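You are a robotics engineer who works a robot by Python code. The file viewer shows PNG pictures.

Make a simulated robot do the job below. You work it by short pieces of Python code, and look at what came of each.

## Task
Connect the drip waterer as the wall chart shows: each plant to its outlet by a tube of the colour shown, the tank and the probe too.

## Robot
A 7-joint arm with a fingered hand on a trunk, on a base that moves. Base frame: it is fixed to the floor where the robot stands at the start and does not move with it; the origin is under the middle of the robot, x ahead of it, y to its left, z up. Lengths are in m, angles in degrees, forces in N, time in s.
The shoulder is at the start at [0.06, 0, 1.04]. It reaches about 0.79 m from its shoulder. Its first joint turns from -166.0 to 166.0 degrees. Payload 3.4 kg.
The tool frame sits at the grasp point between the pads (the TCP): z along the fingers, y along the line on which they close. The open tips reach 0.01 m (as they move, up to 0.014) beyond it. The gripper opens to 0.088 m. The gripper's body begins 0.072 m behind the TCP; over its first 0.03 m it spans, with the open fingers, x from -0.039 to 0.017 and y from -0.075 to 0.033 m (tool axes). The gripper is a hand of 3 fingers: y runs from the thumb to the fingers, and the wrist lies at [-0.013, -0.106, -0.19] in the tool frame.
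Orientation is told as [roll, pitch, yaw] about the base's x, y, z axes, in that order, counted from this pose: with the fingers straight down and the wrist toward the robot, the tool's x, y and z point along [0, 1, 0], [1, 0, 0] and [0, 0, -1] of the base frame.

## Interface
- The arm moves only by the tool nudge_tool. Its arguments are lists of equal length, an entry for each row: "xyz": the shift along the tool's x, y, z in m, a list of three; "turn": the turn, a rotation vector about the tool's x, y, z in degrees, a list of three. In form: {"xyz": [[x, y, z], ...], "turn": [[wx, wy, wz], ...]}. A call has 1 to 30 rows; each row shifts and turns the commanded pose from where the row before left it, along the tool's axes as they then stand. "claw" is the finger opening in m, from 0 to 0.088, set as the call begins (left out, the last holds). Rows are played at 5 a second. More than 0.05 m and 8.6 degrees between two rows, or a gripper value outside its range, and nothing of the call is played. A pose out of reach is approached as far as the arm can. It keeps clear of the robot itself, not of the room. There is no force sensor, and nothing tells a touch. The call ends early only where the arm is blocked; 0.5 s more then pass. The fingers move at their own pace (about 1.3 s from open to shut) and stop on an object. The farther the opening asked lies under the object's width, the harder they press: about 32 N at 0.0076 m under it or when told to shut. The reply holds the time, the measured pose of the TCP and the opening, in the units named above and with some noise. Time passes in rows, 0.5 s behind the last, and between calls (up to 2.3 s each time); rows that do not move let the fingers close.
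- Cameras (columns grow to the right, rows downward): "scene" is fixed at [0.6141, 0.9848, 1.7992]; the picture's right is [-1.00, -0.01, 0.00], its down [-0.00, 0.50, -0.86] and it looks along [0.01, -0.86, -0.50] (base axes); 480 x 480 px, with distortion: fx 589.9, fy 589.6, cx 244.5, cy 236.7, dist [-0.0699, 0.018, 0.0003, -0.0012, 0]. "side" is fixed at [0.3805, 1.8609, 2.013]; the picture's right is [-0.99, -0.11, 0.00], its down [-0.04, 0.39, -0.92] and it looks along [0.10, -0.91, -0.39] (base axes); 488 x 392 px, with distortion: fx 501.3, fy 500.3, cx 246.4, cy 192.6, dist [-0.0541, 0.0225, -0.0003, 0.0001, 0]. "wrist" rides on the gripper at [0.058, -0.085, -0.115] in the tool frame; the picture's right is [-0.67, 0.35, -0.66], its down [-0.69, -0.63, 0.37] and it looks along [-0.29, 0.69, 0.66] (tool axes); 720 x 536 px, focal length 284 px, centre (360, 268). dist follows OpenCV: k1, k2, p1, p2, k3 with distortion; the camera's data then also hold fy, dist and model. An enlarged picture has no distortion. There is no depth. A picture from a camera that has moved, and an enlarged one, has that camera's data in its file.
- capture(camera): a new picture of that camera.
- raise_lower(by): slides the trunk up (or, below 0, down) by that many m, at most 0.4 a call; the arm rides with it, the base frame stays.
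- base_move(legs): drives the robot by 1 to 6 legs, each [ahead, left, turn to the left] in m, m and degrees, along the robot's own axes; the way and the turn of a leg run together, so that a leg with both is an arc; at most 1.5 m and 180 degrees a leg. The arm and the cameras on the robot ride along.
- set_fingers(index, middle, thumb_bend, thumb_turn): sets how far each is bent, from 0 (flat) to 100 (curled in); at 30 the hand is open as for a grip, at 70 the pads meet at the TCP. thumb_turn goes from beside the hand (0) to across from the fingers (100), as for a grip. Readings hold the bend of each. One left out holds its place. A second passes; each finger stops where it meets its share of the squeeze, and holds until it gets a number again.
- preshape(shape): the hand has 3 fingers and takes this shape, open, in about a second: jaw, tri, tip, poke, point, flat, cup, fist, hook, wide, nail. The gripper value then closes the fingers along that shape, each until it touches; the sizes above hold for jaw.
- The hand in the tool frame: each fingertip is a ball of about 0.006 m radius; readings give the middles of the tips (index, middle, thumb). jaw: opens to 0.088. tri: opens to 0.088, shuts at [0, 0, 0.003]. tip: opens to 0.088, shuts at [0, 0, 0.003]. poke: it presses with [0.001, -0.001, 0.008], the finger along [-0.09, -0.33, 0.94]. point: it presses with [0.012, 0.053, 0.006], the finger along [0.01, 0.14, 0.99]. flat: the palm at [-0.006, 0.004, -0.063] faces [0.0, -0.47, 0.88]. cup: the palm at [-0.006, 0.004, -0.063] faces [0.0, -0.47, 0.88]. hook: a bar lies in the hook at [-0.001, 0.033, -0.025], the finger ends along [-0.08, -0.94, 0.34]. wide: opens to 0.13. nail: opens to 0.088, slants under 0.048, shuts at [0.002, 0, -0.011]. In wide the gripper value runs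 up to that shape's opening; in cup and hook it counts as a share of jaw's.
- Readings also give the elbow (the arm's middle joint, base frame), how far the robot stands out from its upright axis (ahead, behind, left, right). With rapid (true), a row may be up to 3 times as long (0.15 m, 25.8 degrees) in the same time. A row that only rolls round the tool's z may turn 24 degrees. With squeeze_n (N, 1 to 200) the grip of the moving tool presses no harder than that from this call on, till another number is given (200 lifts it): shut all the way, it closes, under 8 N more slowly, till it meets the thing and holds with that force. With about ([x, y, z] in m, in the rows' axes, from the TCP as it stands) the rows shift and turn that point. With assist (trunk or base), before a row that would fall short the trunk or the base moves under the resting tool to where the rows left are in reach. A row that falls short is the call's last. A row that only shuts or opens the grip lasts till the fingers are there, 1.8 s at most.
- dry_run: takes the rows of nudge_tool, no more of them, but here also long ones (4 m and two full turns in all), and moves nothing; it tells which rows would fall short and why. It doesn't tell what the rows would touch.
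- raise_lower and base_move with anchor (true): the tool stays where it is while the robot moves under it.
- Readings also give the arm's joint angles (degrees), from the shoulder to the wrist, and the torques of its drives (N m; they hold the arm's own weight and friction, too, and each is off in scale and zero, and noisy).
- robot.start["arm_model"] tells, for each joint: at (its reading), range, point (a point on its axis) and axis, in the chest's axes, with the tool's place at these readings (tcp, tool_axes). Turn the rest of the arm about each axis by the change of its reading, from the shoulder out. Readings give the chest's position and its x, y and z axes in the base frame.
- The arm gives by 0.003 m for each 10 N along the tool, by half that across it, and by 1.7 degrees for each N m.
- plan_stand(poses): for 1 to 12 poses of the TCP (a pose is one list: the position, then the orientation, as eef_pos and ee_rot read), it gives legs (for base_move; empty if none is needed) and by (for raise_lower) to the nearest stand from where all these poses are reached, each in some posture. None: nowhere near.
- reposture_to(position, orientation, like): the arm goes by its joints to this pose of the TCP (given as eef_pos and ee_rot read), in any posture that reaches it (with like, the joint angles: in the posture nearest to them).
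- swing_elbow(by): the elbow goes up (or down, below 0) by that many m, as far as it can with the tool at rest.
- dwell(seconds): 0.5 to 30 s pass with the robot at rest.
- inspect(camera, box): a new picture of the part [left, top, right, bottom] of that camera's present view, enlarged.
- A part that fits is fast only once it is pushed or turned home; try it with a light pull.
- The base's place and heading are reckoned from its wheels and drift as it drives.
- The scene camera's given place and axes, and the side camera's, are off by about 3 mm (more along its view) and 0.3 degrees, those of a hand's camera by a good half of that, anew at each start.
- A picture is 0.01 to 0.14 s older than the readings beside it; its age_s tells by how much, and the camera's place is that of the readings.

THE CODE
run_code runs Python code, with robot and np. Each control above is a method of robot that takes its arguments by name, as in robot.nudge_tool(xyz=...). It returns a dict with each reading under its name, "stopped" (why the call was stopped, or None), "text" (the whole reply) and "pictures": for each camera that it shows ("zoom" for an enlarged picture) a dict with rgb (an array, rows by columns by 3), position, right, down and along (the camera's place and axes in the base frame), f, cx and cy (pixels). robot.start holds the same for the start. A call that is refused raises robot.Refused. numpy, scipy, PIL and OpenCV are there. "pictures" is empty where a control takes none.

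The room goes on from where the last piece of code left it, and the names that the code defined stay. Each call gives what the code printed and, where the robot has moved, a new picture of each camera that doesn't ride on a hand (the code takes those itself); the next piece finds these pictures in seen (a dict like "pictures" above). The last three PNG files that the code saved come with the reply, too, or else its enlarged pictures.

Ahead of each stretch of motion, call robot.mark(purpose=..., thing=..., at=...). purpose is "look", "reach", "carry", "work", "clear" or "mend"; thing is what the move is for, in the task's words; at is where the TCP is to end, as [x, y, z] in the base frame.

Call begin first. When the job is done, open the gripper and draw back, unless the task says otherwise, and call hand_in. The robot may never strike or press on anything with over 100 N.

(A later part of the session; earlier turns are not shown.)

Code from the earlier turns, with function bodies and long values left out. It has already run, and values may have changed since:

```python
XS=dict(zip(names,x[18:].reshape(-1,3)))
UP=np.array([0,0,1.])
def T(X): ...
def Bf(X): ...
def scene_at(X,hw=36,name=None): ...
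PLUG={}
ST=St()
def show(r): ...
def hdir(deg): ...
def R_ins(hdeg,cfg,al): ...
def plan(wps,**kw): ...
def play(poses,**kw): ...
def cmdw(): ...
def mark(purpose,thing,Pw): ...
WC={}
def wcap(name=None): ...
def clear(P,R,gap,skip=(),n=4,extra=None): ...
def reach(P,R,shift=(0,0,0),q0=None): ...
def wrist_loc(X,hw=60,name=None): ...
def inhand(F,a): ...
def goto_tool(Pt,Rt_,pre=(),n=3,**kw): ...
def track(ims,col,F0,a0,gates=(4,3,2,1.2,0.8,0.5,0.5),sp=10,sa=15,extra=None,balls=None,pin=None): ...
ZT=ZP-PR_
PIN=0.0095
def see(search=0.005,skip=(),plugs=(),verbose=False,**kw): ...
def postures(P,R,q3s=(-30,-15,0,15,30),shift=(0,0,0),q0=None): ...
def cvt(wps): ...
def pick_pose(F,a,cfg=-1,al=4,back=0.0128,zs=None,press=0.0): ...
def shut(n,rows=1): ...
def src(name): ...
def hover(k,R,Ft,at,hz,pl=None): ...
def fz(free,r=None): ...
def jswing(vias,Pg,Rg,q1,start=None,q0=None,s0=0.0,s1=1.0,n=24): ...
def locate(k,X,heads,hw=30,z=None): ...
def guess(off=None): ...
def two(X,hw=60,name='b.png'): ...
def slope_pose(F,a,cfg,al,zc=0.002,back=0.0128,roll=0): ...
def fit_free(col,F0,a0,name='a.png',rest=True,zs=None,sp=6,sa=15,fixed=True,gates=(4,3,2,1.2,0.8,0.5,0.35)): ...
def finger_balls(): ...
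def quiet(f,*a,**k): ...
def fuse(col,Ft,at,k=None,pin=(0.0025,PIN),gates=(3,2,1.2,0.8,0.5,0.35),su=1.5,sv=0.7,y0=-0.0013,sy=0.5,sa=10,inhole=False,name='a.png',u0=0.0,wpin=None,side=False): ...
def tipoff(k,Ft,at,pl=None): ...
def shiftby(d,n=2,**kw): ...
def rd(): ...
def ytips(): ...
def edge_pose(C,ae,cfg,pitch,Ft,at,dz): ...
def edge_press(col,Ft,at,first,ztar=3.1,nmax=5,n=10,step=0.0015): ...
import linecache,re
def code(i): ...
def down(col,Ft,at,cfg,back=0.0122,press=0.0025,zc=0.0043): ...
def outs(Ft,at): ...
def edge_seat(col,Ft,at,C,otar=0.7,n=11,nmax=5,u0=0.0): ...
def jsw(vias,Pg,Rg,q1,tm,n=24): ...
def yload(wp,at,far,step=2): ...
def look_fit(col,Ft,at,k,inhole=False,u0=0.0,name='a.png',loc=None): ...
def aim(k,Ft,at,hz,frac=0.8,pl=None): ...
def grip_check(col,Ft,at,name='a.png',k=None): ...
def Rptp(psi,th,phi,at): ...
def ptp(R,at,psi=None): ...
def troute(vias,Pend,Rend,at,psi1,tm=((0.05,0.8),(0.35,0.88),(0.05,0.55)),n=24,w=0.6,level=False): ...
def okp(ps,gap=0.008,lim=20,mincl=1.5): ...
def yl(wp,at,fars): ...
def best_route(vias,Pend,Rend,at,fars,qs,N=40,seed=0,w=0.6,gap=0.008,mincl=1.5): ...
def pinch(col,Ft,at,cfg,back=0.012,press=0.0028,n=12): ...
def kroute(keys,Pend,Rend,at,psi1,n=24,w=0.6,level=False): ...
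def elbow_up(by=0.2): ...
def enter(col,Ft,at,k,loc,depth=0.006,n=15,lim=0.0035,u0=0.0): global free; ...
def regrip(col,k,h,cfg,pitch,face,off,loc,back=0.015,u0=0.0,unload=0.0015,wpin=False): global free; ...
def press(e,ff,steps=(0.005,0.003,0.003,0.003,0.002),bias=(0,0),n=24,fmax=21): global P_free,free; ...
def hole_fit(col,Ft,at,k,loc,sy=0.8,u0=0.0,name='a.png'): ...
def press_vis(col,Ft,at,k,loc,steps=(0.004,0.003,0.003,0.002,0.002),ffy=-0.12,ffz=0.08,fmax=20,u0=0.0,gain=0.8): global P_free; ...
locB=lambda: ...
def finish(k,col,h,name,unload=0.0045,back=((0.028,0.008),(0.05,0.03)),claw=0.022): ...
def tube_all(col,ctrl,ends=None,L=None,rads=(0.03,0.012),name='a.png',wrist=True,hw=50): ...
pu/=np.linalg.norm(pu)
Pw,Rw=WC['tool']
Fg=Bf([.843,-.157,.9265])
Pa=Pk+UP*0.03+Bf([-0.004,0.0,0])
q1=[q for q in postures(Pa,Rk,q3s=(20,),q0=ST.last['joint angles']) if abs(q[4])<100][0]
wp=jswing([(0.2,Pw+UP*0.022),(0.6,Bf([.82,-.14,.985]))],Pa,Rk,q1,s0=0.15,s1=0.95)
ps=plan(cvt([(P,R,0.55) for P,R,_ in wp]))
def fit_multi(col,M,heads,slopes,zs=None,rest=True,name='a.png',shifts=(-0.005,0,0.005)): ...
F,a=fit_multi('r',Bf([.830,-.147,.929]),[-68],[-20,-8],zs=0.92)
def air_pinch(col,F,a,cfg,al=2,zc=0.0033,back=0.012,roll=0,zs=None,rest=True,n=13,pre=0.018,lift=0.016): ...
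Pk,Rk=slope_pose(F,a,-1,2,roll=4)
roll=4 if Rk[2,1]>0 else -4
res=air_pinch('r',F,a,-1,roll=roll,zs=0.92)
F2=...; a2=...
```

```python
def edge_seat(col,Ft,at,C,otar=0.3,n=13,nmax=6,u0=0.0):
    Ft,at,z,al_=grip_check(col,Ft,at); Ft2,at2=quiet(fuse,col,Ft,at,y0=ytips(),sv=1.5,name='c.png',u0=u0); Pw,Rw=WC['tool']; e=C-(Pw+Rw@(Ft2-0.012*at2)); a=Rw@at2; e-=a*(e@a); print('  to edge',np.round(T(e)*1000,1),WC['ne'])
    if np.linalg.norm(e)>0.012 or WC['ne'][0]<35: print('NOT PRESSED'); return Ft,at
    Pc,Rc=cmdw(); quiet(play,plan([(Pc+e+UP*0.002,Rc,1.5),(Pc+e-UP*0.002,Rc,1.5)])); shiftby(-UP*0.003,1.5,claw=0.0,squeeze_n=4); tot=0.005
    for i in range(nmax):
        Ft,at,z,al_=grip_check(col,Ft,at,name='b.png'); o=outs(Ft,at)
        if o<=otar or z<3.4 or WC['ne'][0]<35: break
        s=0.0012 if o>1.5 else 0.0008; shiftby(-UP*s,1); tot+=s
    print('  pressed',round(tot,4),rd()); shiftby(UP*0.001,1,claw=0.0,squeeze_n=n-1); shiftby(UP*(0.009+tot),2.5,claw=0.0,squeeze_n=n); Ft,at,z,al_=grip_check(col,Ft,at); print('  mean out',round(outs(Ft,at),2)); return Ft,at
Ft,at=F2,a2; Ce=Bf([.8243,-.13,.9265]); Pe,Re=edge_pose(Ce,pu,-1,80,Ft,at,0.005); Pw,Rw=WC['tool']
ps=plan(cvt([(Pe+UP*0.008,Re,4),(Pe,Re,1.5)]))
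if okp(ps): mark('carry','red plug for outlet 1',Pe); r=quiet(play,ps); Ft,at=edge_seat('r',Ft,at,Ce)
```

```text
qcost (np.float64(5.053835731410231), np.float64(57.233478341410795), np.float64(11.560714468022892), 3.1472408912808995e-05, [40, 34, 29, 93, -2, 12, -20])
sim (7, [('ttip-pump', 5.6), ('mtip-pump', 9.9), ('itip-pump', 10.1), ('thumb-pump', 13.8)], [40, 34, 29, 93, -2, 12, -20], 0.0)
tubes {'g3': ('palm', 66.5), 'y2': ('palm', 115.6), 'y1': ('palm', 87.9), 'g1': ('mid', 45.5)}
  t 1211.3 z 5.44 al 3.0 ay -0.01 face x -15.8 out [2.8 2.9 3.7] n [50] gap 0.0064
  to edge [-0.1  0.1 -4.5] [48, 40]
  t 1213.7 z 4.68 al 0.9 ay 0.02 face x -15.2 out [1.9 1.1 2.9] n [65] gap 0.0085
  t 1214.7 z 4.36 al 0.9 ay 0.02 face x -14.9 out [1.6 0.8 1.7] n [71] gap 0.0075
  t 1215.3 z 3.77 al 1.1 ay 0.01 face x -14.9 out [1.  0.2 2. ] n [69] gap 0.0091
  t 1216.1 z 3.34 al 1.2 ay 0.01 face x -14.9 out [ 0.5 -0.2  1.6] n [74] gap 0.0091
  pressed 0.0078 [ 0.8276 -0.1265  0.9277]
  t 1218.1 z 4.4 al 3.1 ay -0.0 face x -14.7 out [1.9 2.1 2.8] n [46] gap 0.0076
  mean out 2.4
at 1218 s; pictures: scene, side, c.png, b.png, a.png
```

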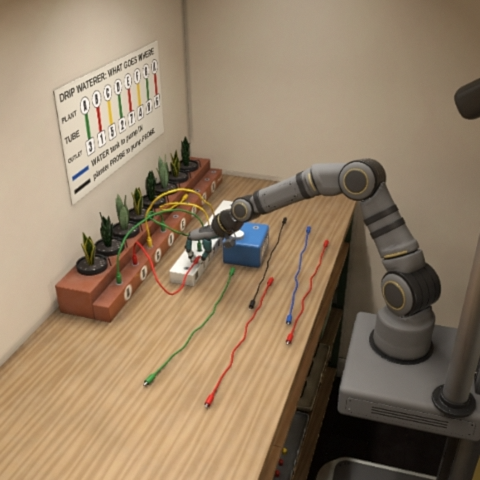

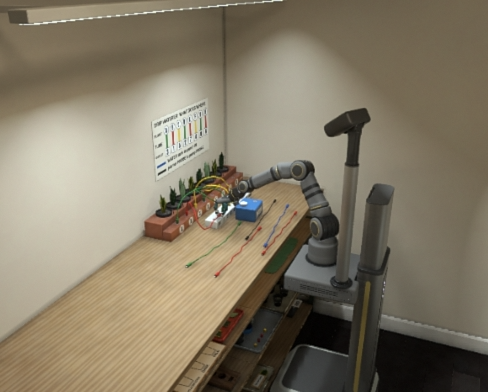

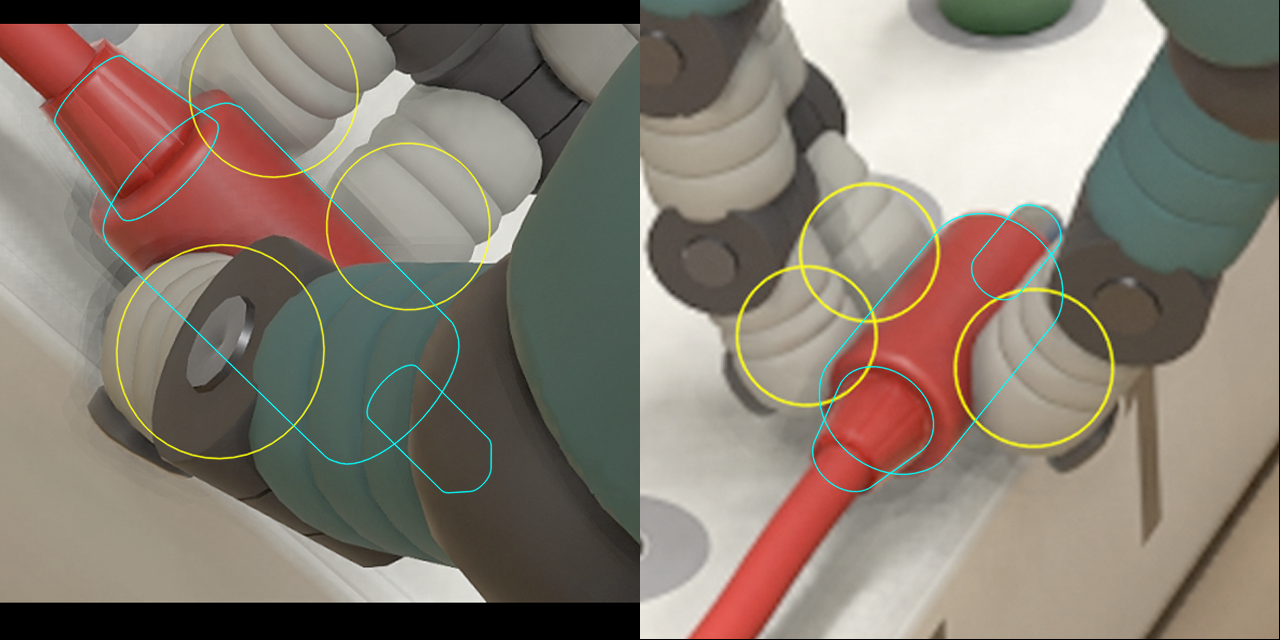

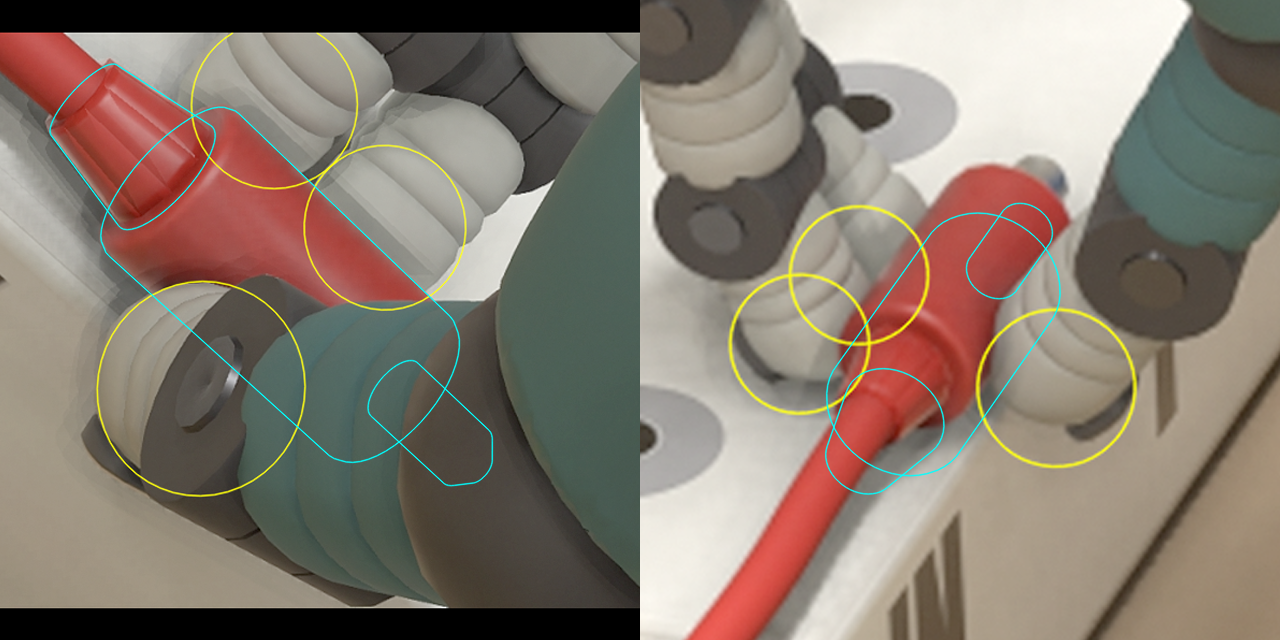

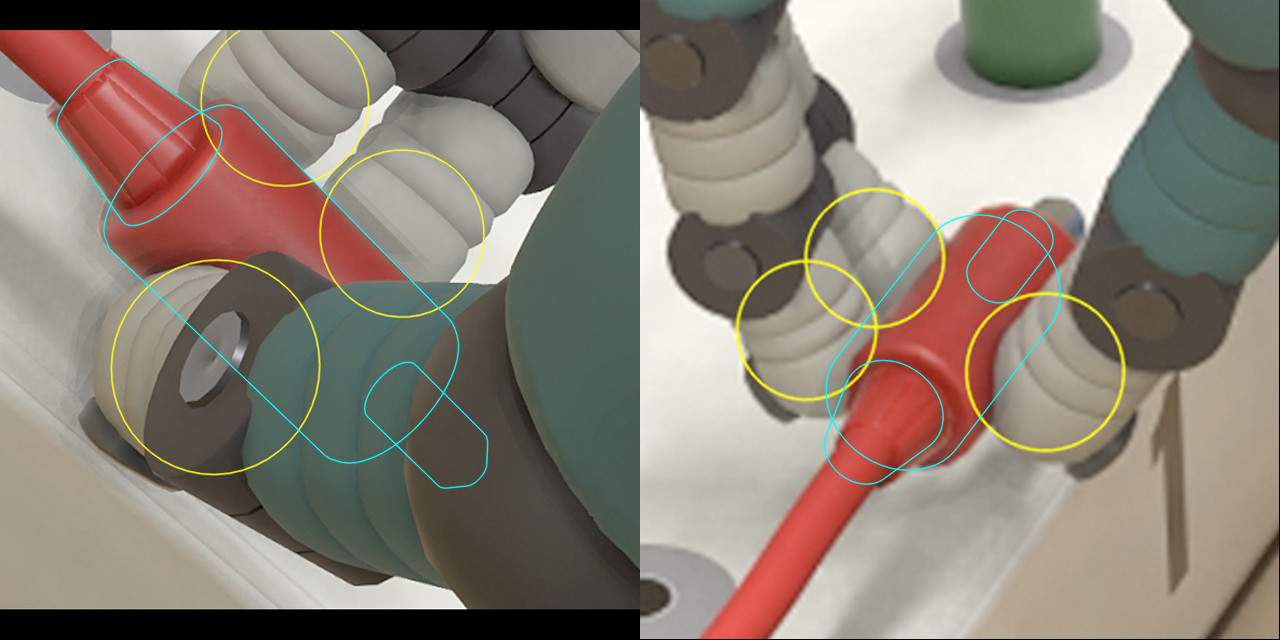

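```python
Pe,Re=edge_pose(Ce,pu,-1,76,Ft,at,0.005); r=quiet(play,plan(cvt([(Pe,Re,2.5)])))
exec(src('edge_seat').replace("z<3.4","z<zlim").replace("u0=0.0)","u0=0.0,zlim=2.6)",1)); Ft,at=edge_seat('r',Ft,at,Ce,otar=-0.5); z=(Ft-0.012*at)[2]*1000
if 2.0<z<4.0:
    Rend=R_ins(-32,-1,4); Pend=hover('1',Rend,Ft,at,0.005); q1=[q for q in postures(Pend,Rend,q3s=(10,)) if 0<q[4]<100][0]; print(np.round(q1))
    wp=jsw([(0.25,Bf([.815,-.115,.972])),(0.55,Bf([.815,-.125,.982])),(0.86,Bf([.838,-.155,.962]))],Pend,Rend,q1,[(0,1),(.26,.7),(.04,.56),(.33,.87)]); ps=plan(cvt([(P,R,0.6) for P,R,_ in wp]))
    if okp(ps):
        r=quiet(play,ps); free=np.array(r['joint torques']); quiet(guess); Ft,at,e=look_fit('r',Ft,at,'1'); z=(Ft-0.012*at)[2]*1000
        if 1.5<z<5.2 and WC['ne'][0]>45:
            mark('work','red plug into outlet 1',XS['1']+UP*0.018); Ft,at=enter('r',Ft,at,'1',lambda:None,depth=0.0055,n=15) if 0 else (Ft,at)
            P2,R2=aim('1',Ft,at,0.002,0.5); r=quiet(play,plan([(P2,R2,2)])); Ft,at=enter('r',Ft,at,'1',see,depth=0.0055,n=15)
        two(XS['1']+UP*0.015,12,'b.png')
```

```text
t 1219.2 z 4.47 al 3.1 ay -0.0 face x -14.5 out [1.9 2.2 2.9] n [45] gap 0.0075
  to edge [ 1.6  0.1 -6.4] [50, 40]
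  t 1221.5 z 3.1 al 3.5 ay 0.0 face x -14.5 out [-1.  -0.2 -0.7] n [77] gap 0.0076
  pressed 0.005 [ 0.8262 -0.1276  0.9295]
  t 1223.7 z 4.06 al 2.7 ay -0.0 face x -15.3 out [1.2 0.7 1.4] n [46] gap 0.0076
  mean out 1.15
at 1224 s; pictures: scene, side, c.png, b.png, a.png
```

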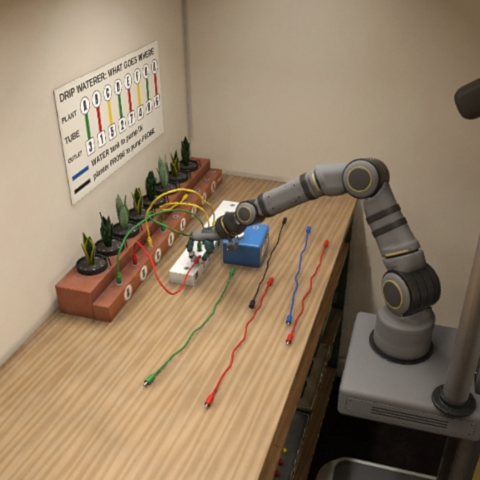

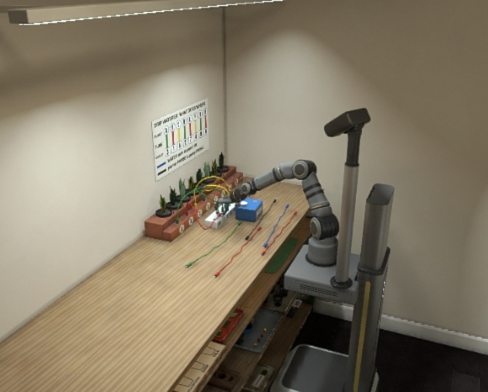

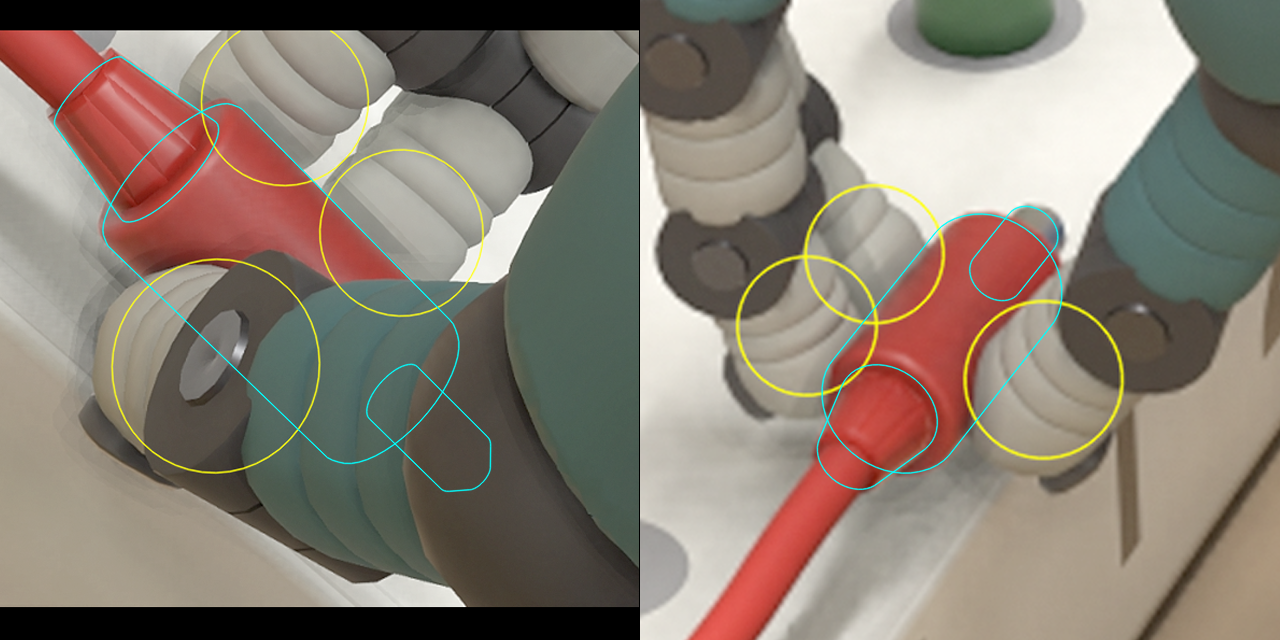

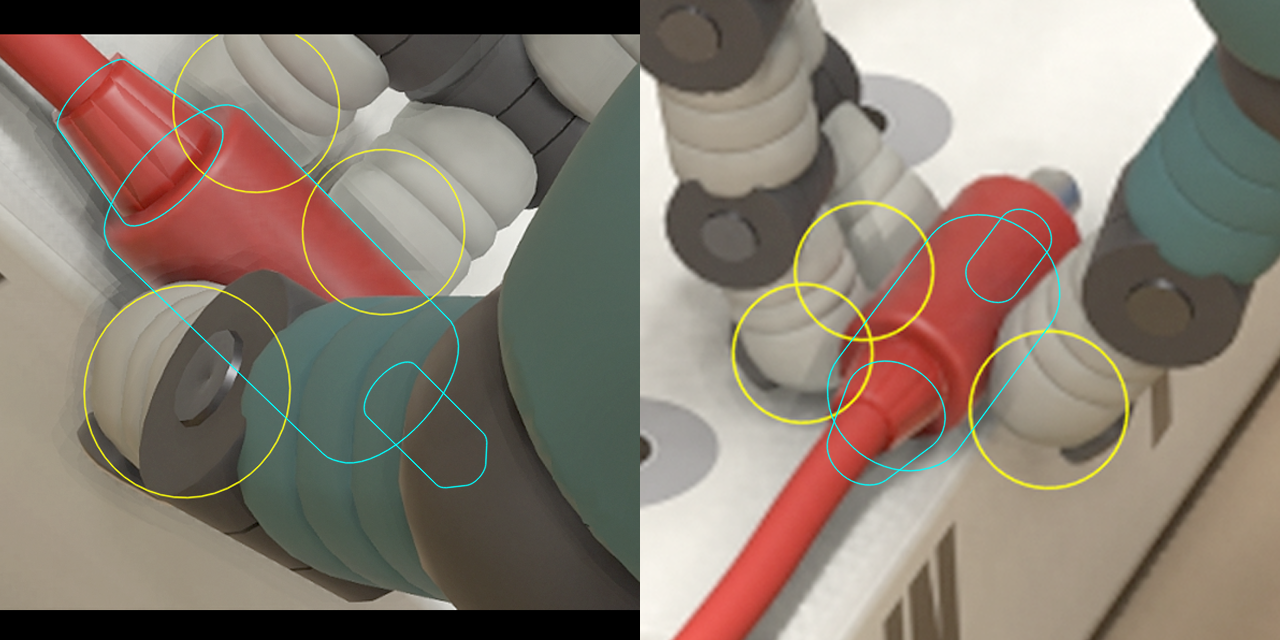

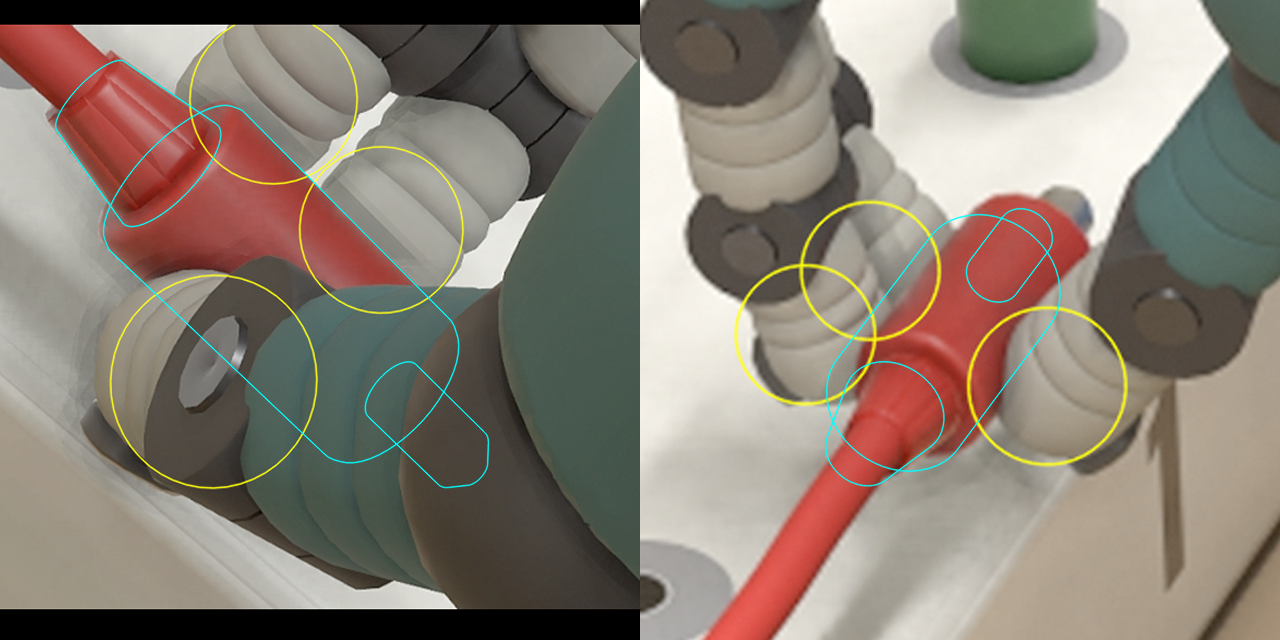

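```python
def go_in(col,Ft,at,k,ps,name,loc=None,zr=(1.3,5.3),depth=0.0055,n=15,frac=0.5,u0=0.0):
    global free
    loc=loc or see; mark('carry',name,XS[k]+UP*0.03); r=quiet(play,ps); free=np.array(r['joint torques'])
    if r['stopped']: print('STOPPED',r['stopped']); return Ft,at,False
    Ft,at,e=look_fit(col,Ft,at,k,loc=loc,u0=u0); z=(Ft-0.012*at)[2]*1000
    if not(zr[0]<z<zr[1] and WC['ne'][0]>42 and np.linalg.norm(e[:2])<0.007): print('HALT'); return Ft,at,False
    mark('work',name,XS[k]+UP*0.018); P2,R2=aim(k,Ft,at,0.002,frac); r=quiet(play,plan([(P2,R2,2)])); free=np.array(r['joint torques'])
    Ft,at,e=look_fit(col,Ft,at,k,loc=loc,u0=u0); z=(Ft-0.012*at)[2]*1000
    if not(zr[0]-0.5<z<zr[1]+0.4 and WC['ne'][0]>42 and np.linalg.norm(e[:2])<0.0025): print('HALT'); return Ft,at,False
    Pc,Rc=cmdw(); r=quiet(play,plan([(Pc-e+UP*0.0006,Rc,1.5),(Pc-e-UP*0.002,Rc,1.5)])); print('  mouth',rd(),fz(free))
    z0=rd()[2]; r=shiftby(-UP*depth,2.5,claw=0.0,squeeze_n=n); print('  in',rd(),round((rd()[2]-z0)*1000,1),fz(free),np.array(r['fingertips'])[:,0]*1000)
    Ft,at,e=look_fit(col,Ft,at,k,loc=loc,u0=u0); return Ft,at,WC['ne'][0]>35
Rend=R_ins(-32,-1,4); Pend=hover('1',Rend,Ft,at,0.005); q1=[q for q in postures(Pend,Rend,q3s=(10,)) if 0<q[4]<100][0]; print(np.round(q1))
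wp=jsw([(0.25,Bf([.815,-.115,.972])),(0.55,Bf([.815,-.125,.982])),(0.86,Bf([.838,-.155,.962]))],Pend,Rend,q1,[(0,1),(.26,.7),(.04,.56),(.33,.87)]); ps=plan(cvt([(P,R,0.6) for P,R,_ in wp]))
if okp(ps): Ft,at,ok=go_in('r',Ft,at,'1',ps,'red plug into outlet 1'); two(XS['1']+UP*0.015,12,'b.png')
```

```text
[  3.  57.  10.  82.  73. -81.  45.]
qcost (np.float64(11.394693424276765), np.float64(386.01365777476246), np.float64(3.096114545164682), 5.533707959746904e-05, [25, 66, 42, 82, 48, -97, 37])
sim (24, [('mid-plug2', 12.5), ('ttip-pump', 13.9), ('mid-pump', 14.4), ('mid-tube2', 15.3), ('mtip-pump', 15.7)], [25, 66, 42, 82, 48, -97, 37], 0.0001)
tubes {'g3': ('mid', 54.2), 'y2': ('mid', 91.9), 'y1': ('palm', 93.4), 'g1': ('itip', 19.1)}
  tip [-0.22 -2.71  5.3 ] tilt [ 2.2 -7.7] Mt [-2.8 -1.1  4. ] al 9.5 [53, 38] 6.3 t-c [-2.4  2.4 -1.5] gap 0.0075
  tip [-0.05 -1.01  2.16] tilt [ 1.5 -4.9] Mt [-2.8 -1.1  4.2] al 10.5 [50, 33] 4.9 t-c [-2.6  1.8 -1.3] gap 0.0075
  mouth [ 0.8458 -0.1607  0.9446] [ 0.5 -0.4 -0.3]
  in [ 0.8449 -0.1596  0.9423] -2.3 [-2.3 -0.3  8.7] [ 6.4 -9.6  1.8]
  tip [-0.18  0.92 -2.42] tilt [-0.2 -2.9] Mt [-1.1 -1.4  4.4] al 7.7 [61, 49] 5.2 t-c [-2.8  2.1  2.2] gap 0.0077
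at 1232 s; pictures: scene, side, a.png, b.png
```

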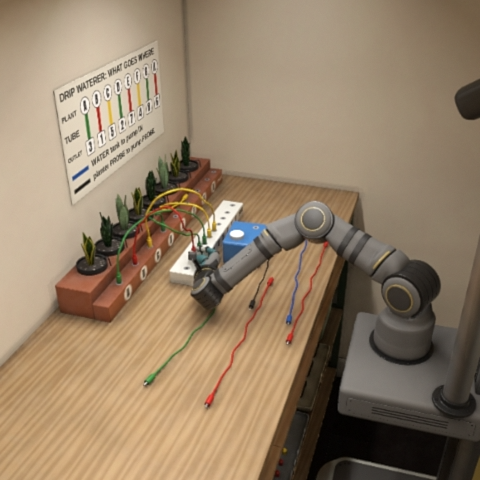

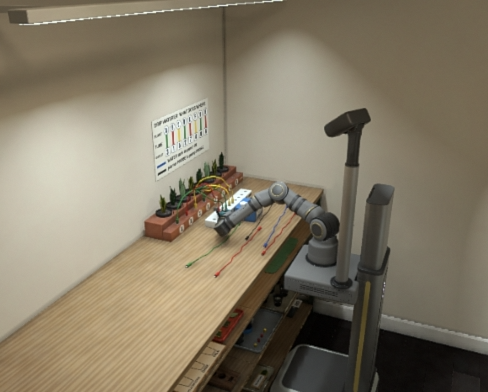

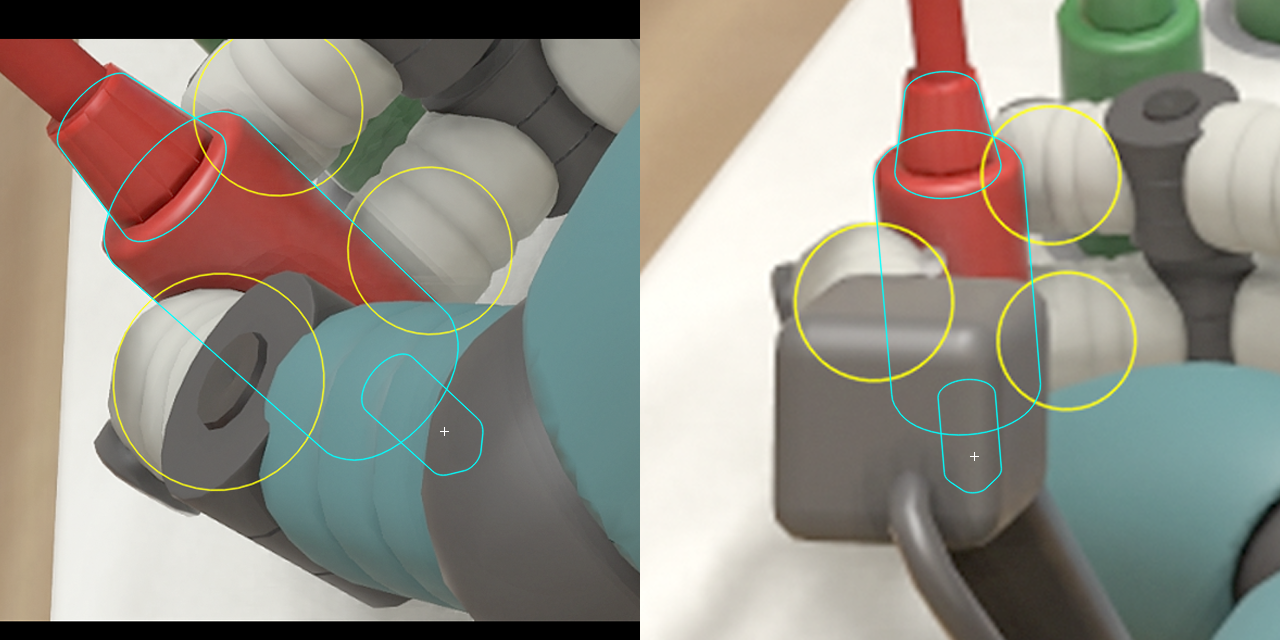

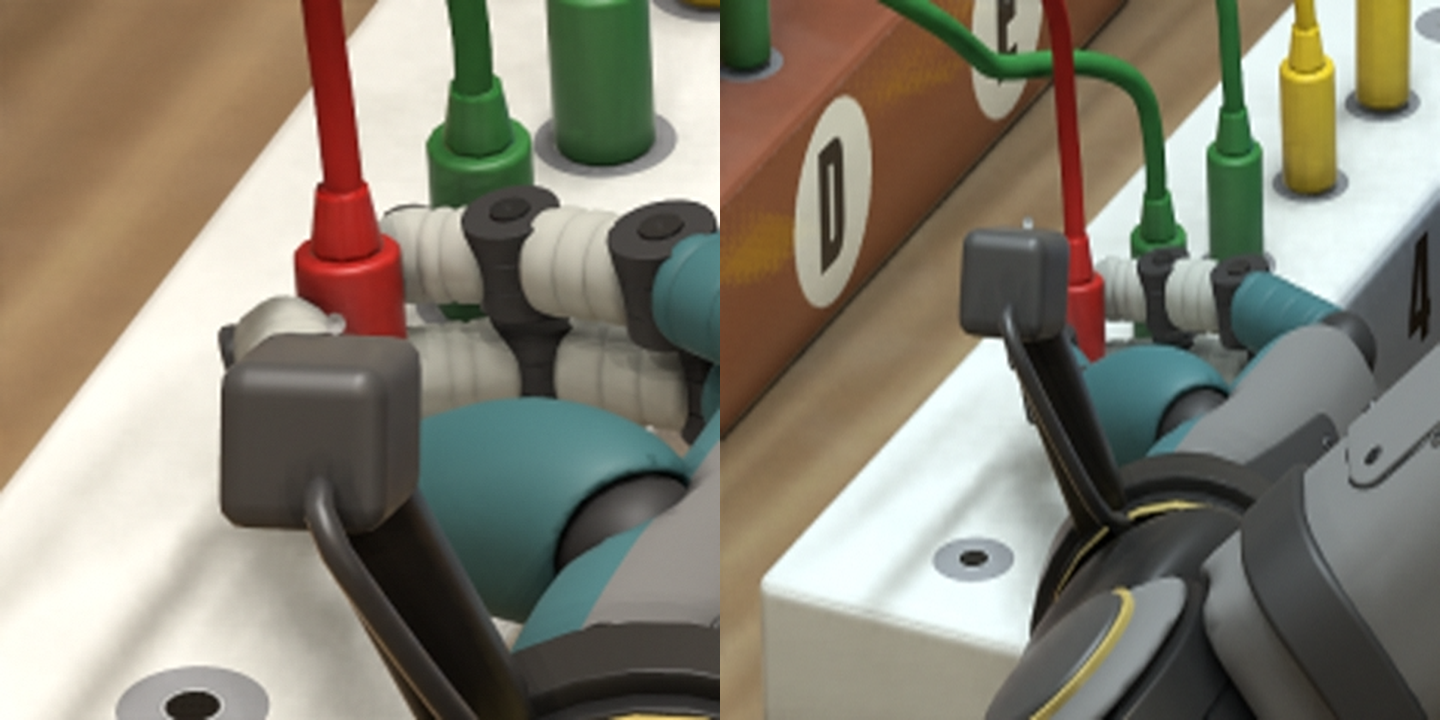

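```python
r=shiftby(Bf([0.0004,-0.0014,-0.0028]),2,claw=0.0,squeeze_n=18); print(rd(),fz(free),np.array(r['fingertips'])[:,0]*1000)
Ft,at,a,face=hole_fit('r',Ft,at,'1',see); print(len(WC['obs'])); two(XS['1']+UP*0.015,12,'b.png'); wcap('c.png')
```

```text
[ 0.8428 -0.1623  0.9382] [-4.4 -1.   8.8] [ 2.7 -8.6  3.7]
   face 3.6 tilt [-0.1  3.2] Mt [-1.7 -0.3  5.2] al 4.4 [2, 2] 0.6
7
at 1234 s; pictures: scene, side, a.png, b.png, c.png
```

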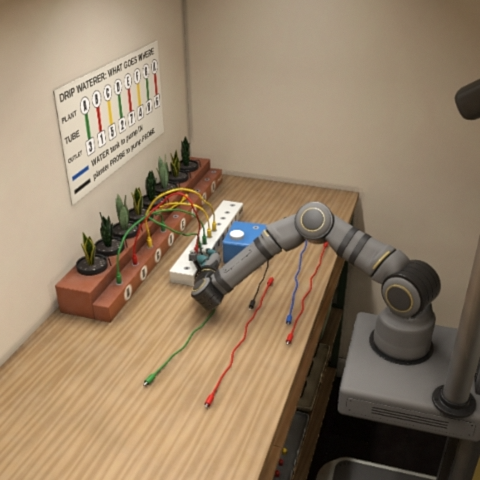

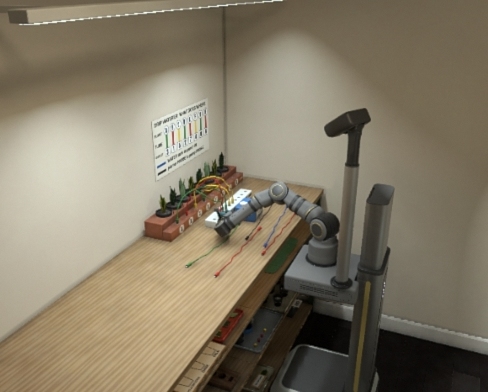

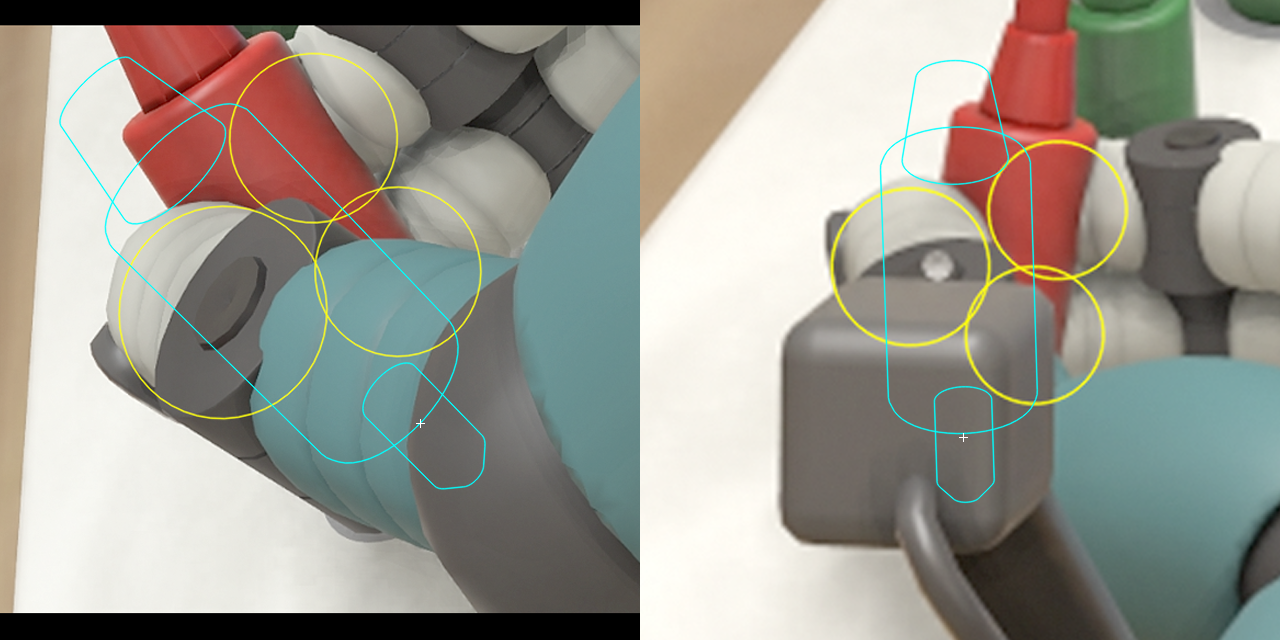

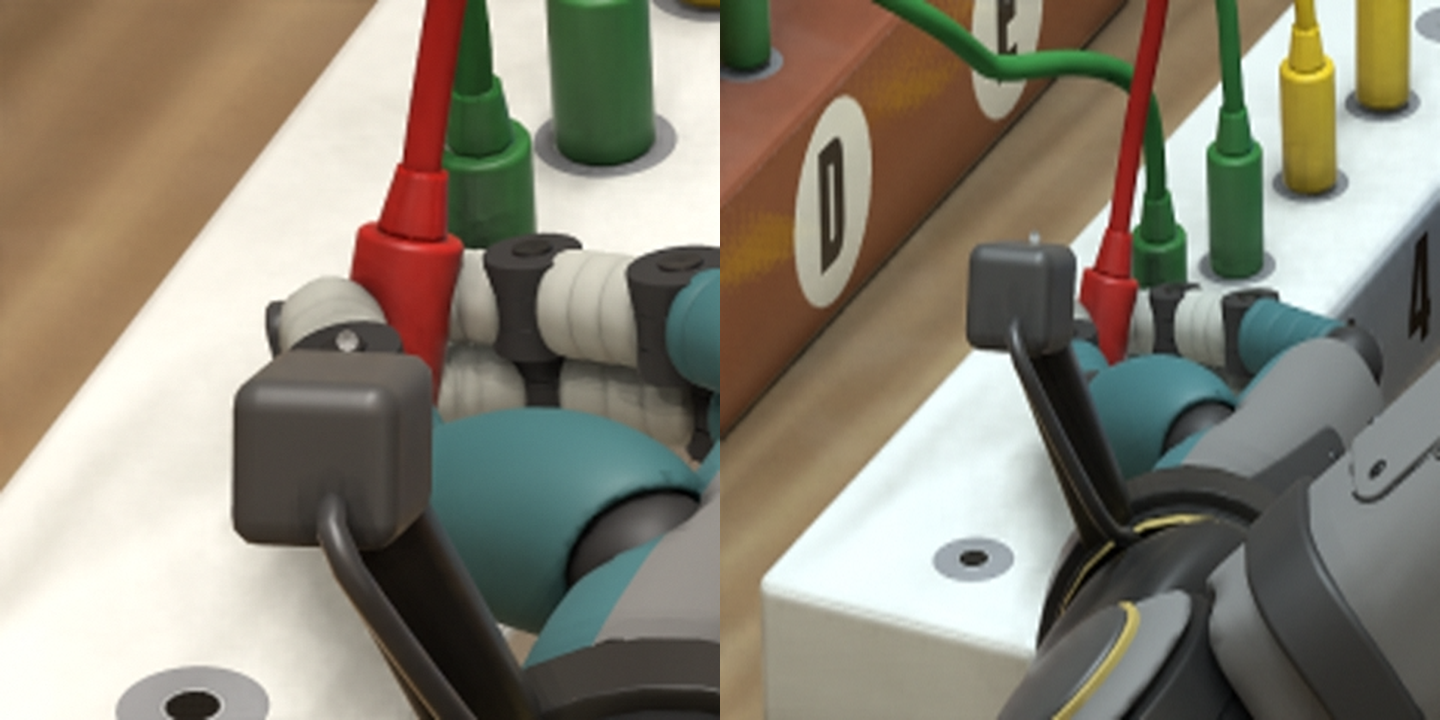

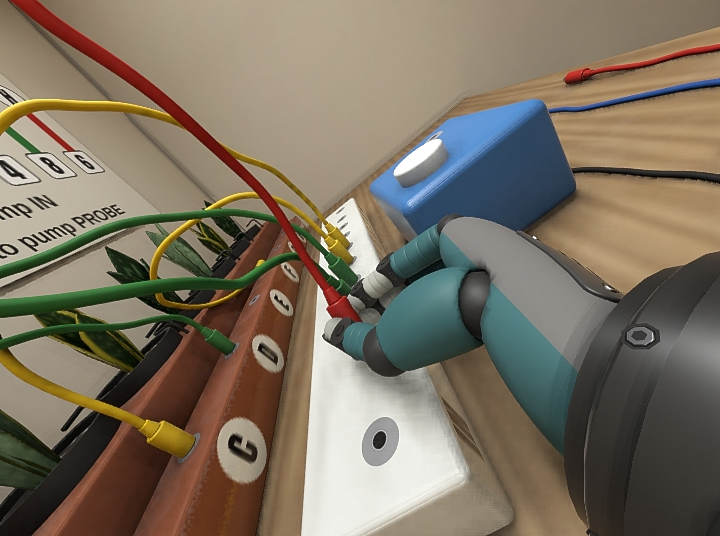

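```python
quiet(see); Pw,Rw=WC['tool']; best=None; T0=(WC['tool'],WC['pose'])
for tl in ((8,12),(12,8),(4,16),(14,14)):
    WC['tool'],WC['pose']=T0; a0=Bf([np.radians(tl[0]),np.radians(tl[1]),-1.]); a0/=np.linalg.norm(a0); F0=XS['1']-a0*0.007; f0,b0=inhand(F0,a0)
    f1,b1=quiet(fuse,'r',f0,b0,k='1',gates=(3,2.5,2,1.5,1.2,0.8,0.5,0.35),wpin=False,sy=3,sv=1.5,su=2.0,inhole=False); s_=sum(WC['ne'])-2*WC['so'].cost; print(tl,WC['ne'],round(WC['so'].cost,1),np.round(T(tipoff('1',f1,b1))*1000,1),np.round(np.degrees(T(Rw@b1)[:2]),1))
    if best is None or s_>best[0]: best=(s_,f1,b1)
WC['tool'],WC['pose']=T0; Ft,at=fuse('r',best[1],best[2],k='1',gates=(1.5,1.2,0.8,0.5,0.35),wpin=False,sy=3,sv=1.5,su=2.0); show(ST.last); r=robot.capture(camera='side'); print(r.get('fingertips'),r.get('bend'),r.get('clock'))
```

```text
(8, 12) [52, 49] 5.9 [-0.4 -1.7 -3.5] [8.9 6.9]
(12, 8) [53, 49] 6.7 [-0.6 -1.7 -3. ] [9.3 4.7]
(4, 16) [52, 51] 6.5 [-0.4 -1.6 -3.7] [8.7 7.6]
(14, 14) [53, 51] 7.3 [-0.5 -1.6 -3.2] [9.1 5.8]
in hand F [-0.011   0.0016  0.0062] a [-0.9743 -0.125   0.1876] alpha 10.9 behind [14.9  3.3 14. ] outward [0.8 2.2 2.3] give [-6.9 -7.9 -1.4] sd [0.15 1.2  0.5  2.74 2.04] [54, 50]
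  cost 6.3 shift [ 0.22 -0.37] Mt [0.7 3.1 4. ] tool-cmd [-3.9  1.7  2.1]
  pin tip - socket mm [-0.04 -1.52 -3.28] face - socket [-1.56 -2.5   6.05] tilt deg [9.1 5.9]
t 1233.3 stopped None TCP(dtz) [ 0.8428 -0.1623  0.9382] off cmd mm [-2.7  1.1  2.8] deg [-0.1 -0.2 -0.2] gap 0.0067
  q [25.7, 66.8, 43.5, 81.7, 50.0, -95.3, 36.4] tq [-0.8, -6.78, 3.15, -1.27, 0.42, 1.41, -0.37] elbow [ 0.5035 -0.0908  1.1228] tips [[0.0027, 0.009, 0.0028], [-0.0086, 0.006, 0.0035], [0.0037, -0.0082, 0.001]] [68.0, 70.0, 66.0, 100.0]
None None None
at 1234 s; pictures: a.png
```

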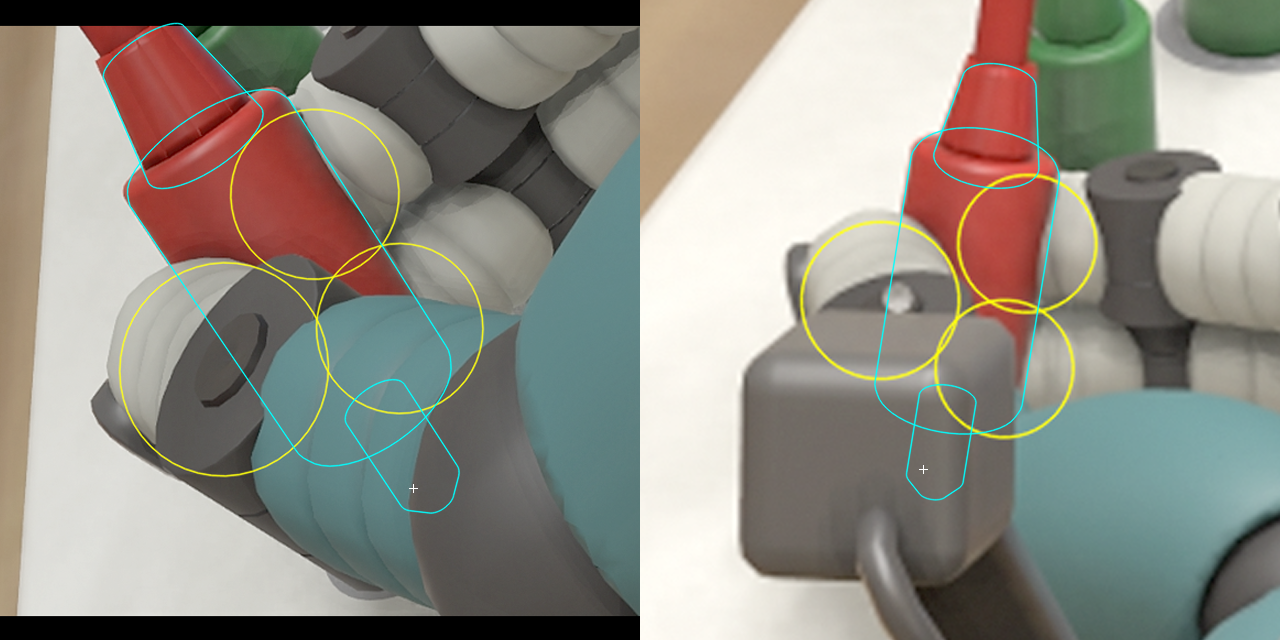

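```python
Pc,Rc=cmdw(); R1=R_ins(-26,-1,5); off=Bf([-0.0024,0.0021,-0.0013]); a0=Bf([np.radians(7),np.radians(4),-1.]); a0/=np.linalg.norm(a0); Fw=XS['1']-a0*0.0058
Pg=Fw-0.0148*a0-R1@np.array([-0.002,-0.0007,0.003])
r=quiet(play,plan([(Pc+UP*0.003,Rc,2),(Pg-off,R1,3)]),claw=0.018,squeeze_n=3); free=np.array(r['joint torques']); print(rd())
quiet(see); Ft,at=inhand(Fw,a0); Ft,at,a,face=hole_fit('r',Ft,at,'1',see,sy=3); two(XS['1']+UP*0.015,12,'b.png')
```

```text
[ 0.8433 -0.1648  0.9441]
   face 1.1 tilt [15.   0.3] Mt [-9.3 -0.8  3.5] al 18.5 [0, 3] 1.8
at 1236 s; pictures: scene, side, a.png, b.png
```

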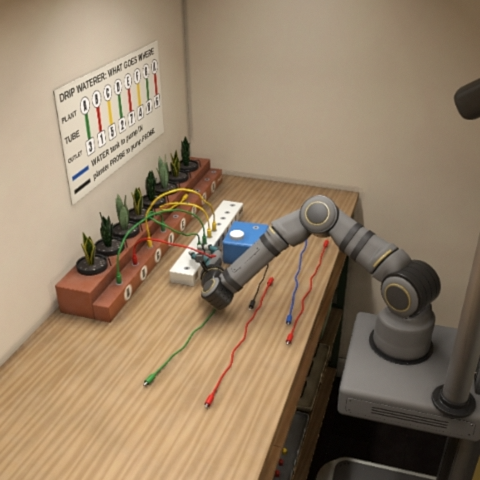

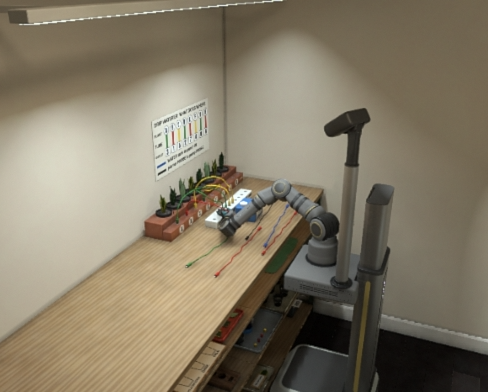

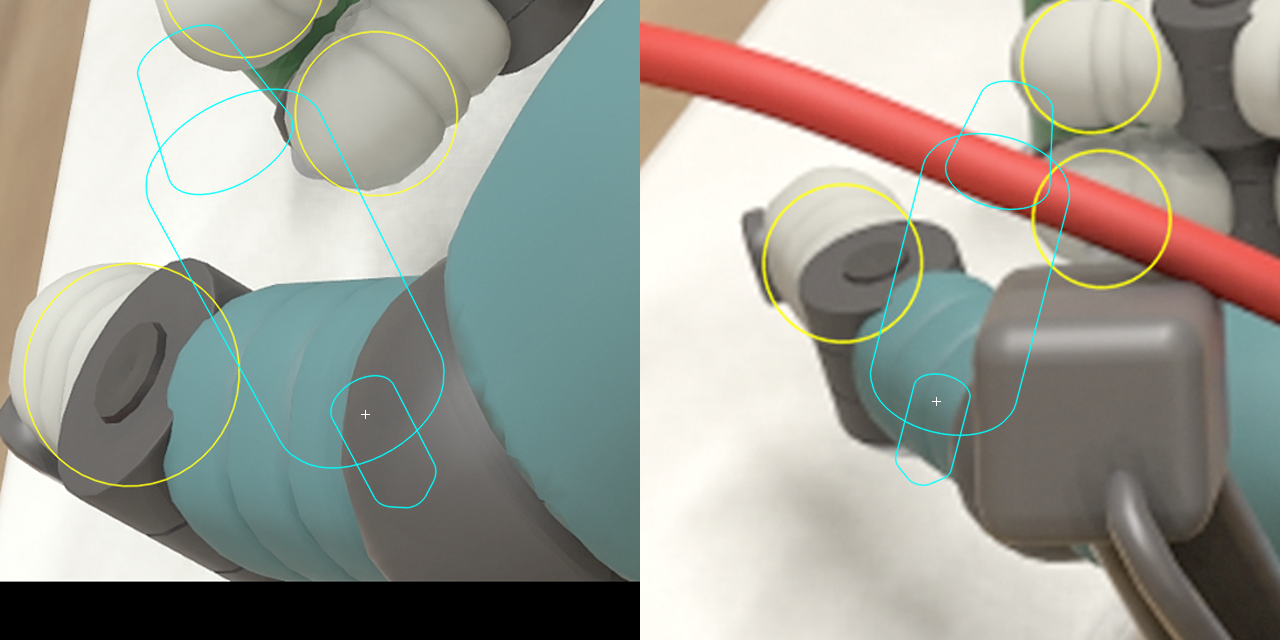

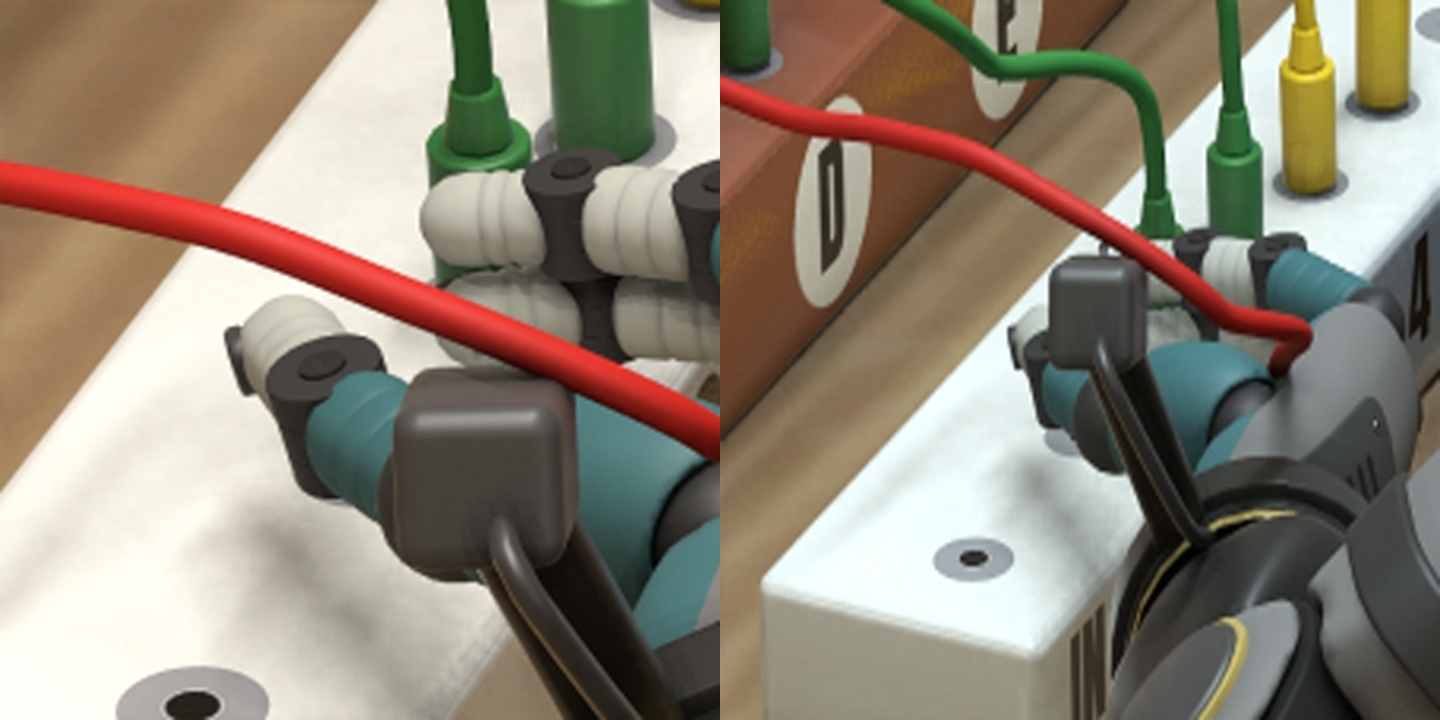

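```python
quiet(see); wcap('a.png'); two(Bf([.84,-.12,.94]),40,'b.png'); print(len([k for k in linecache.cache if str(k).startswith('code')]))
```

```text
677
at 1236 s; pictures: a.png, b.png
```

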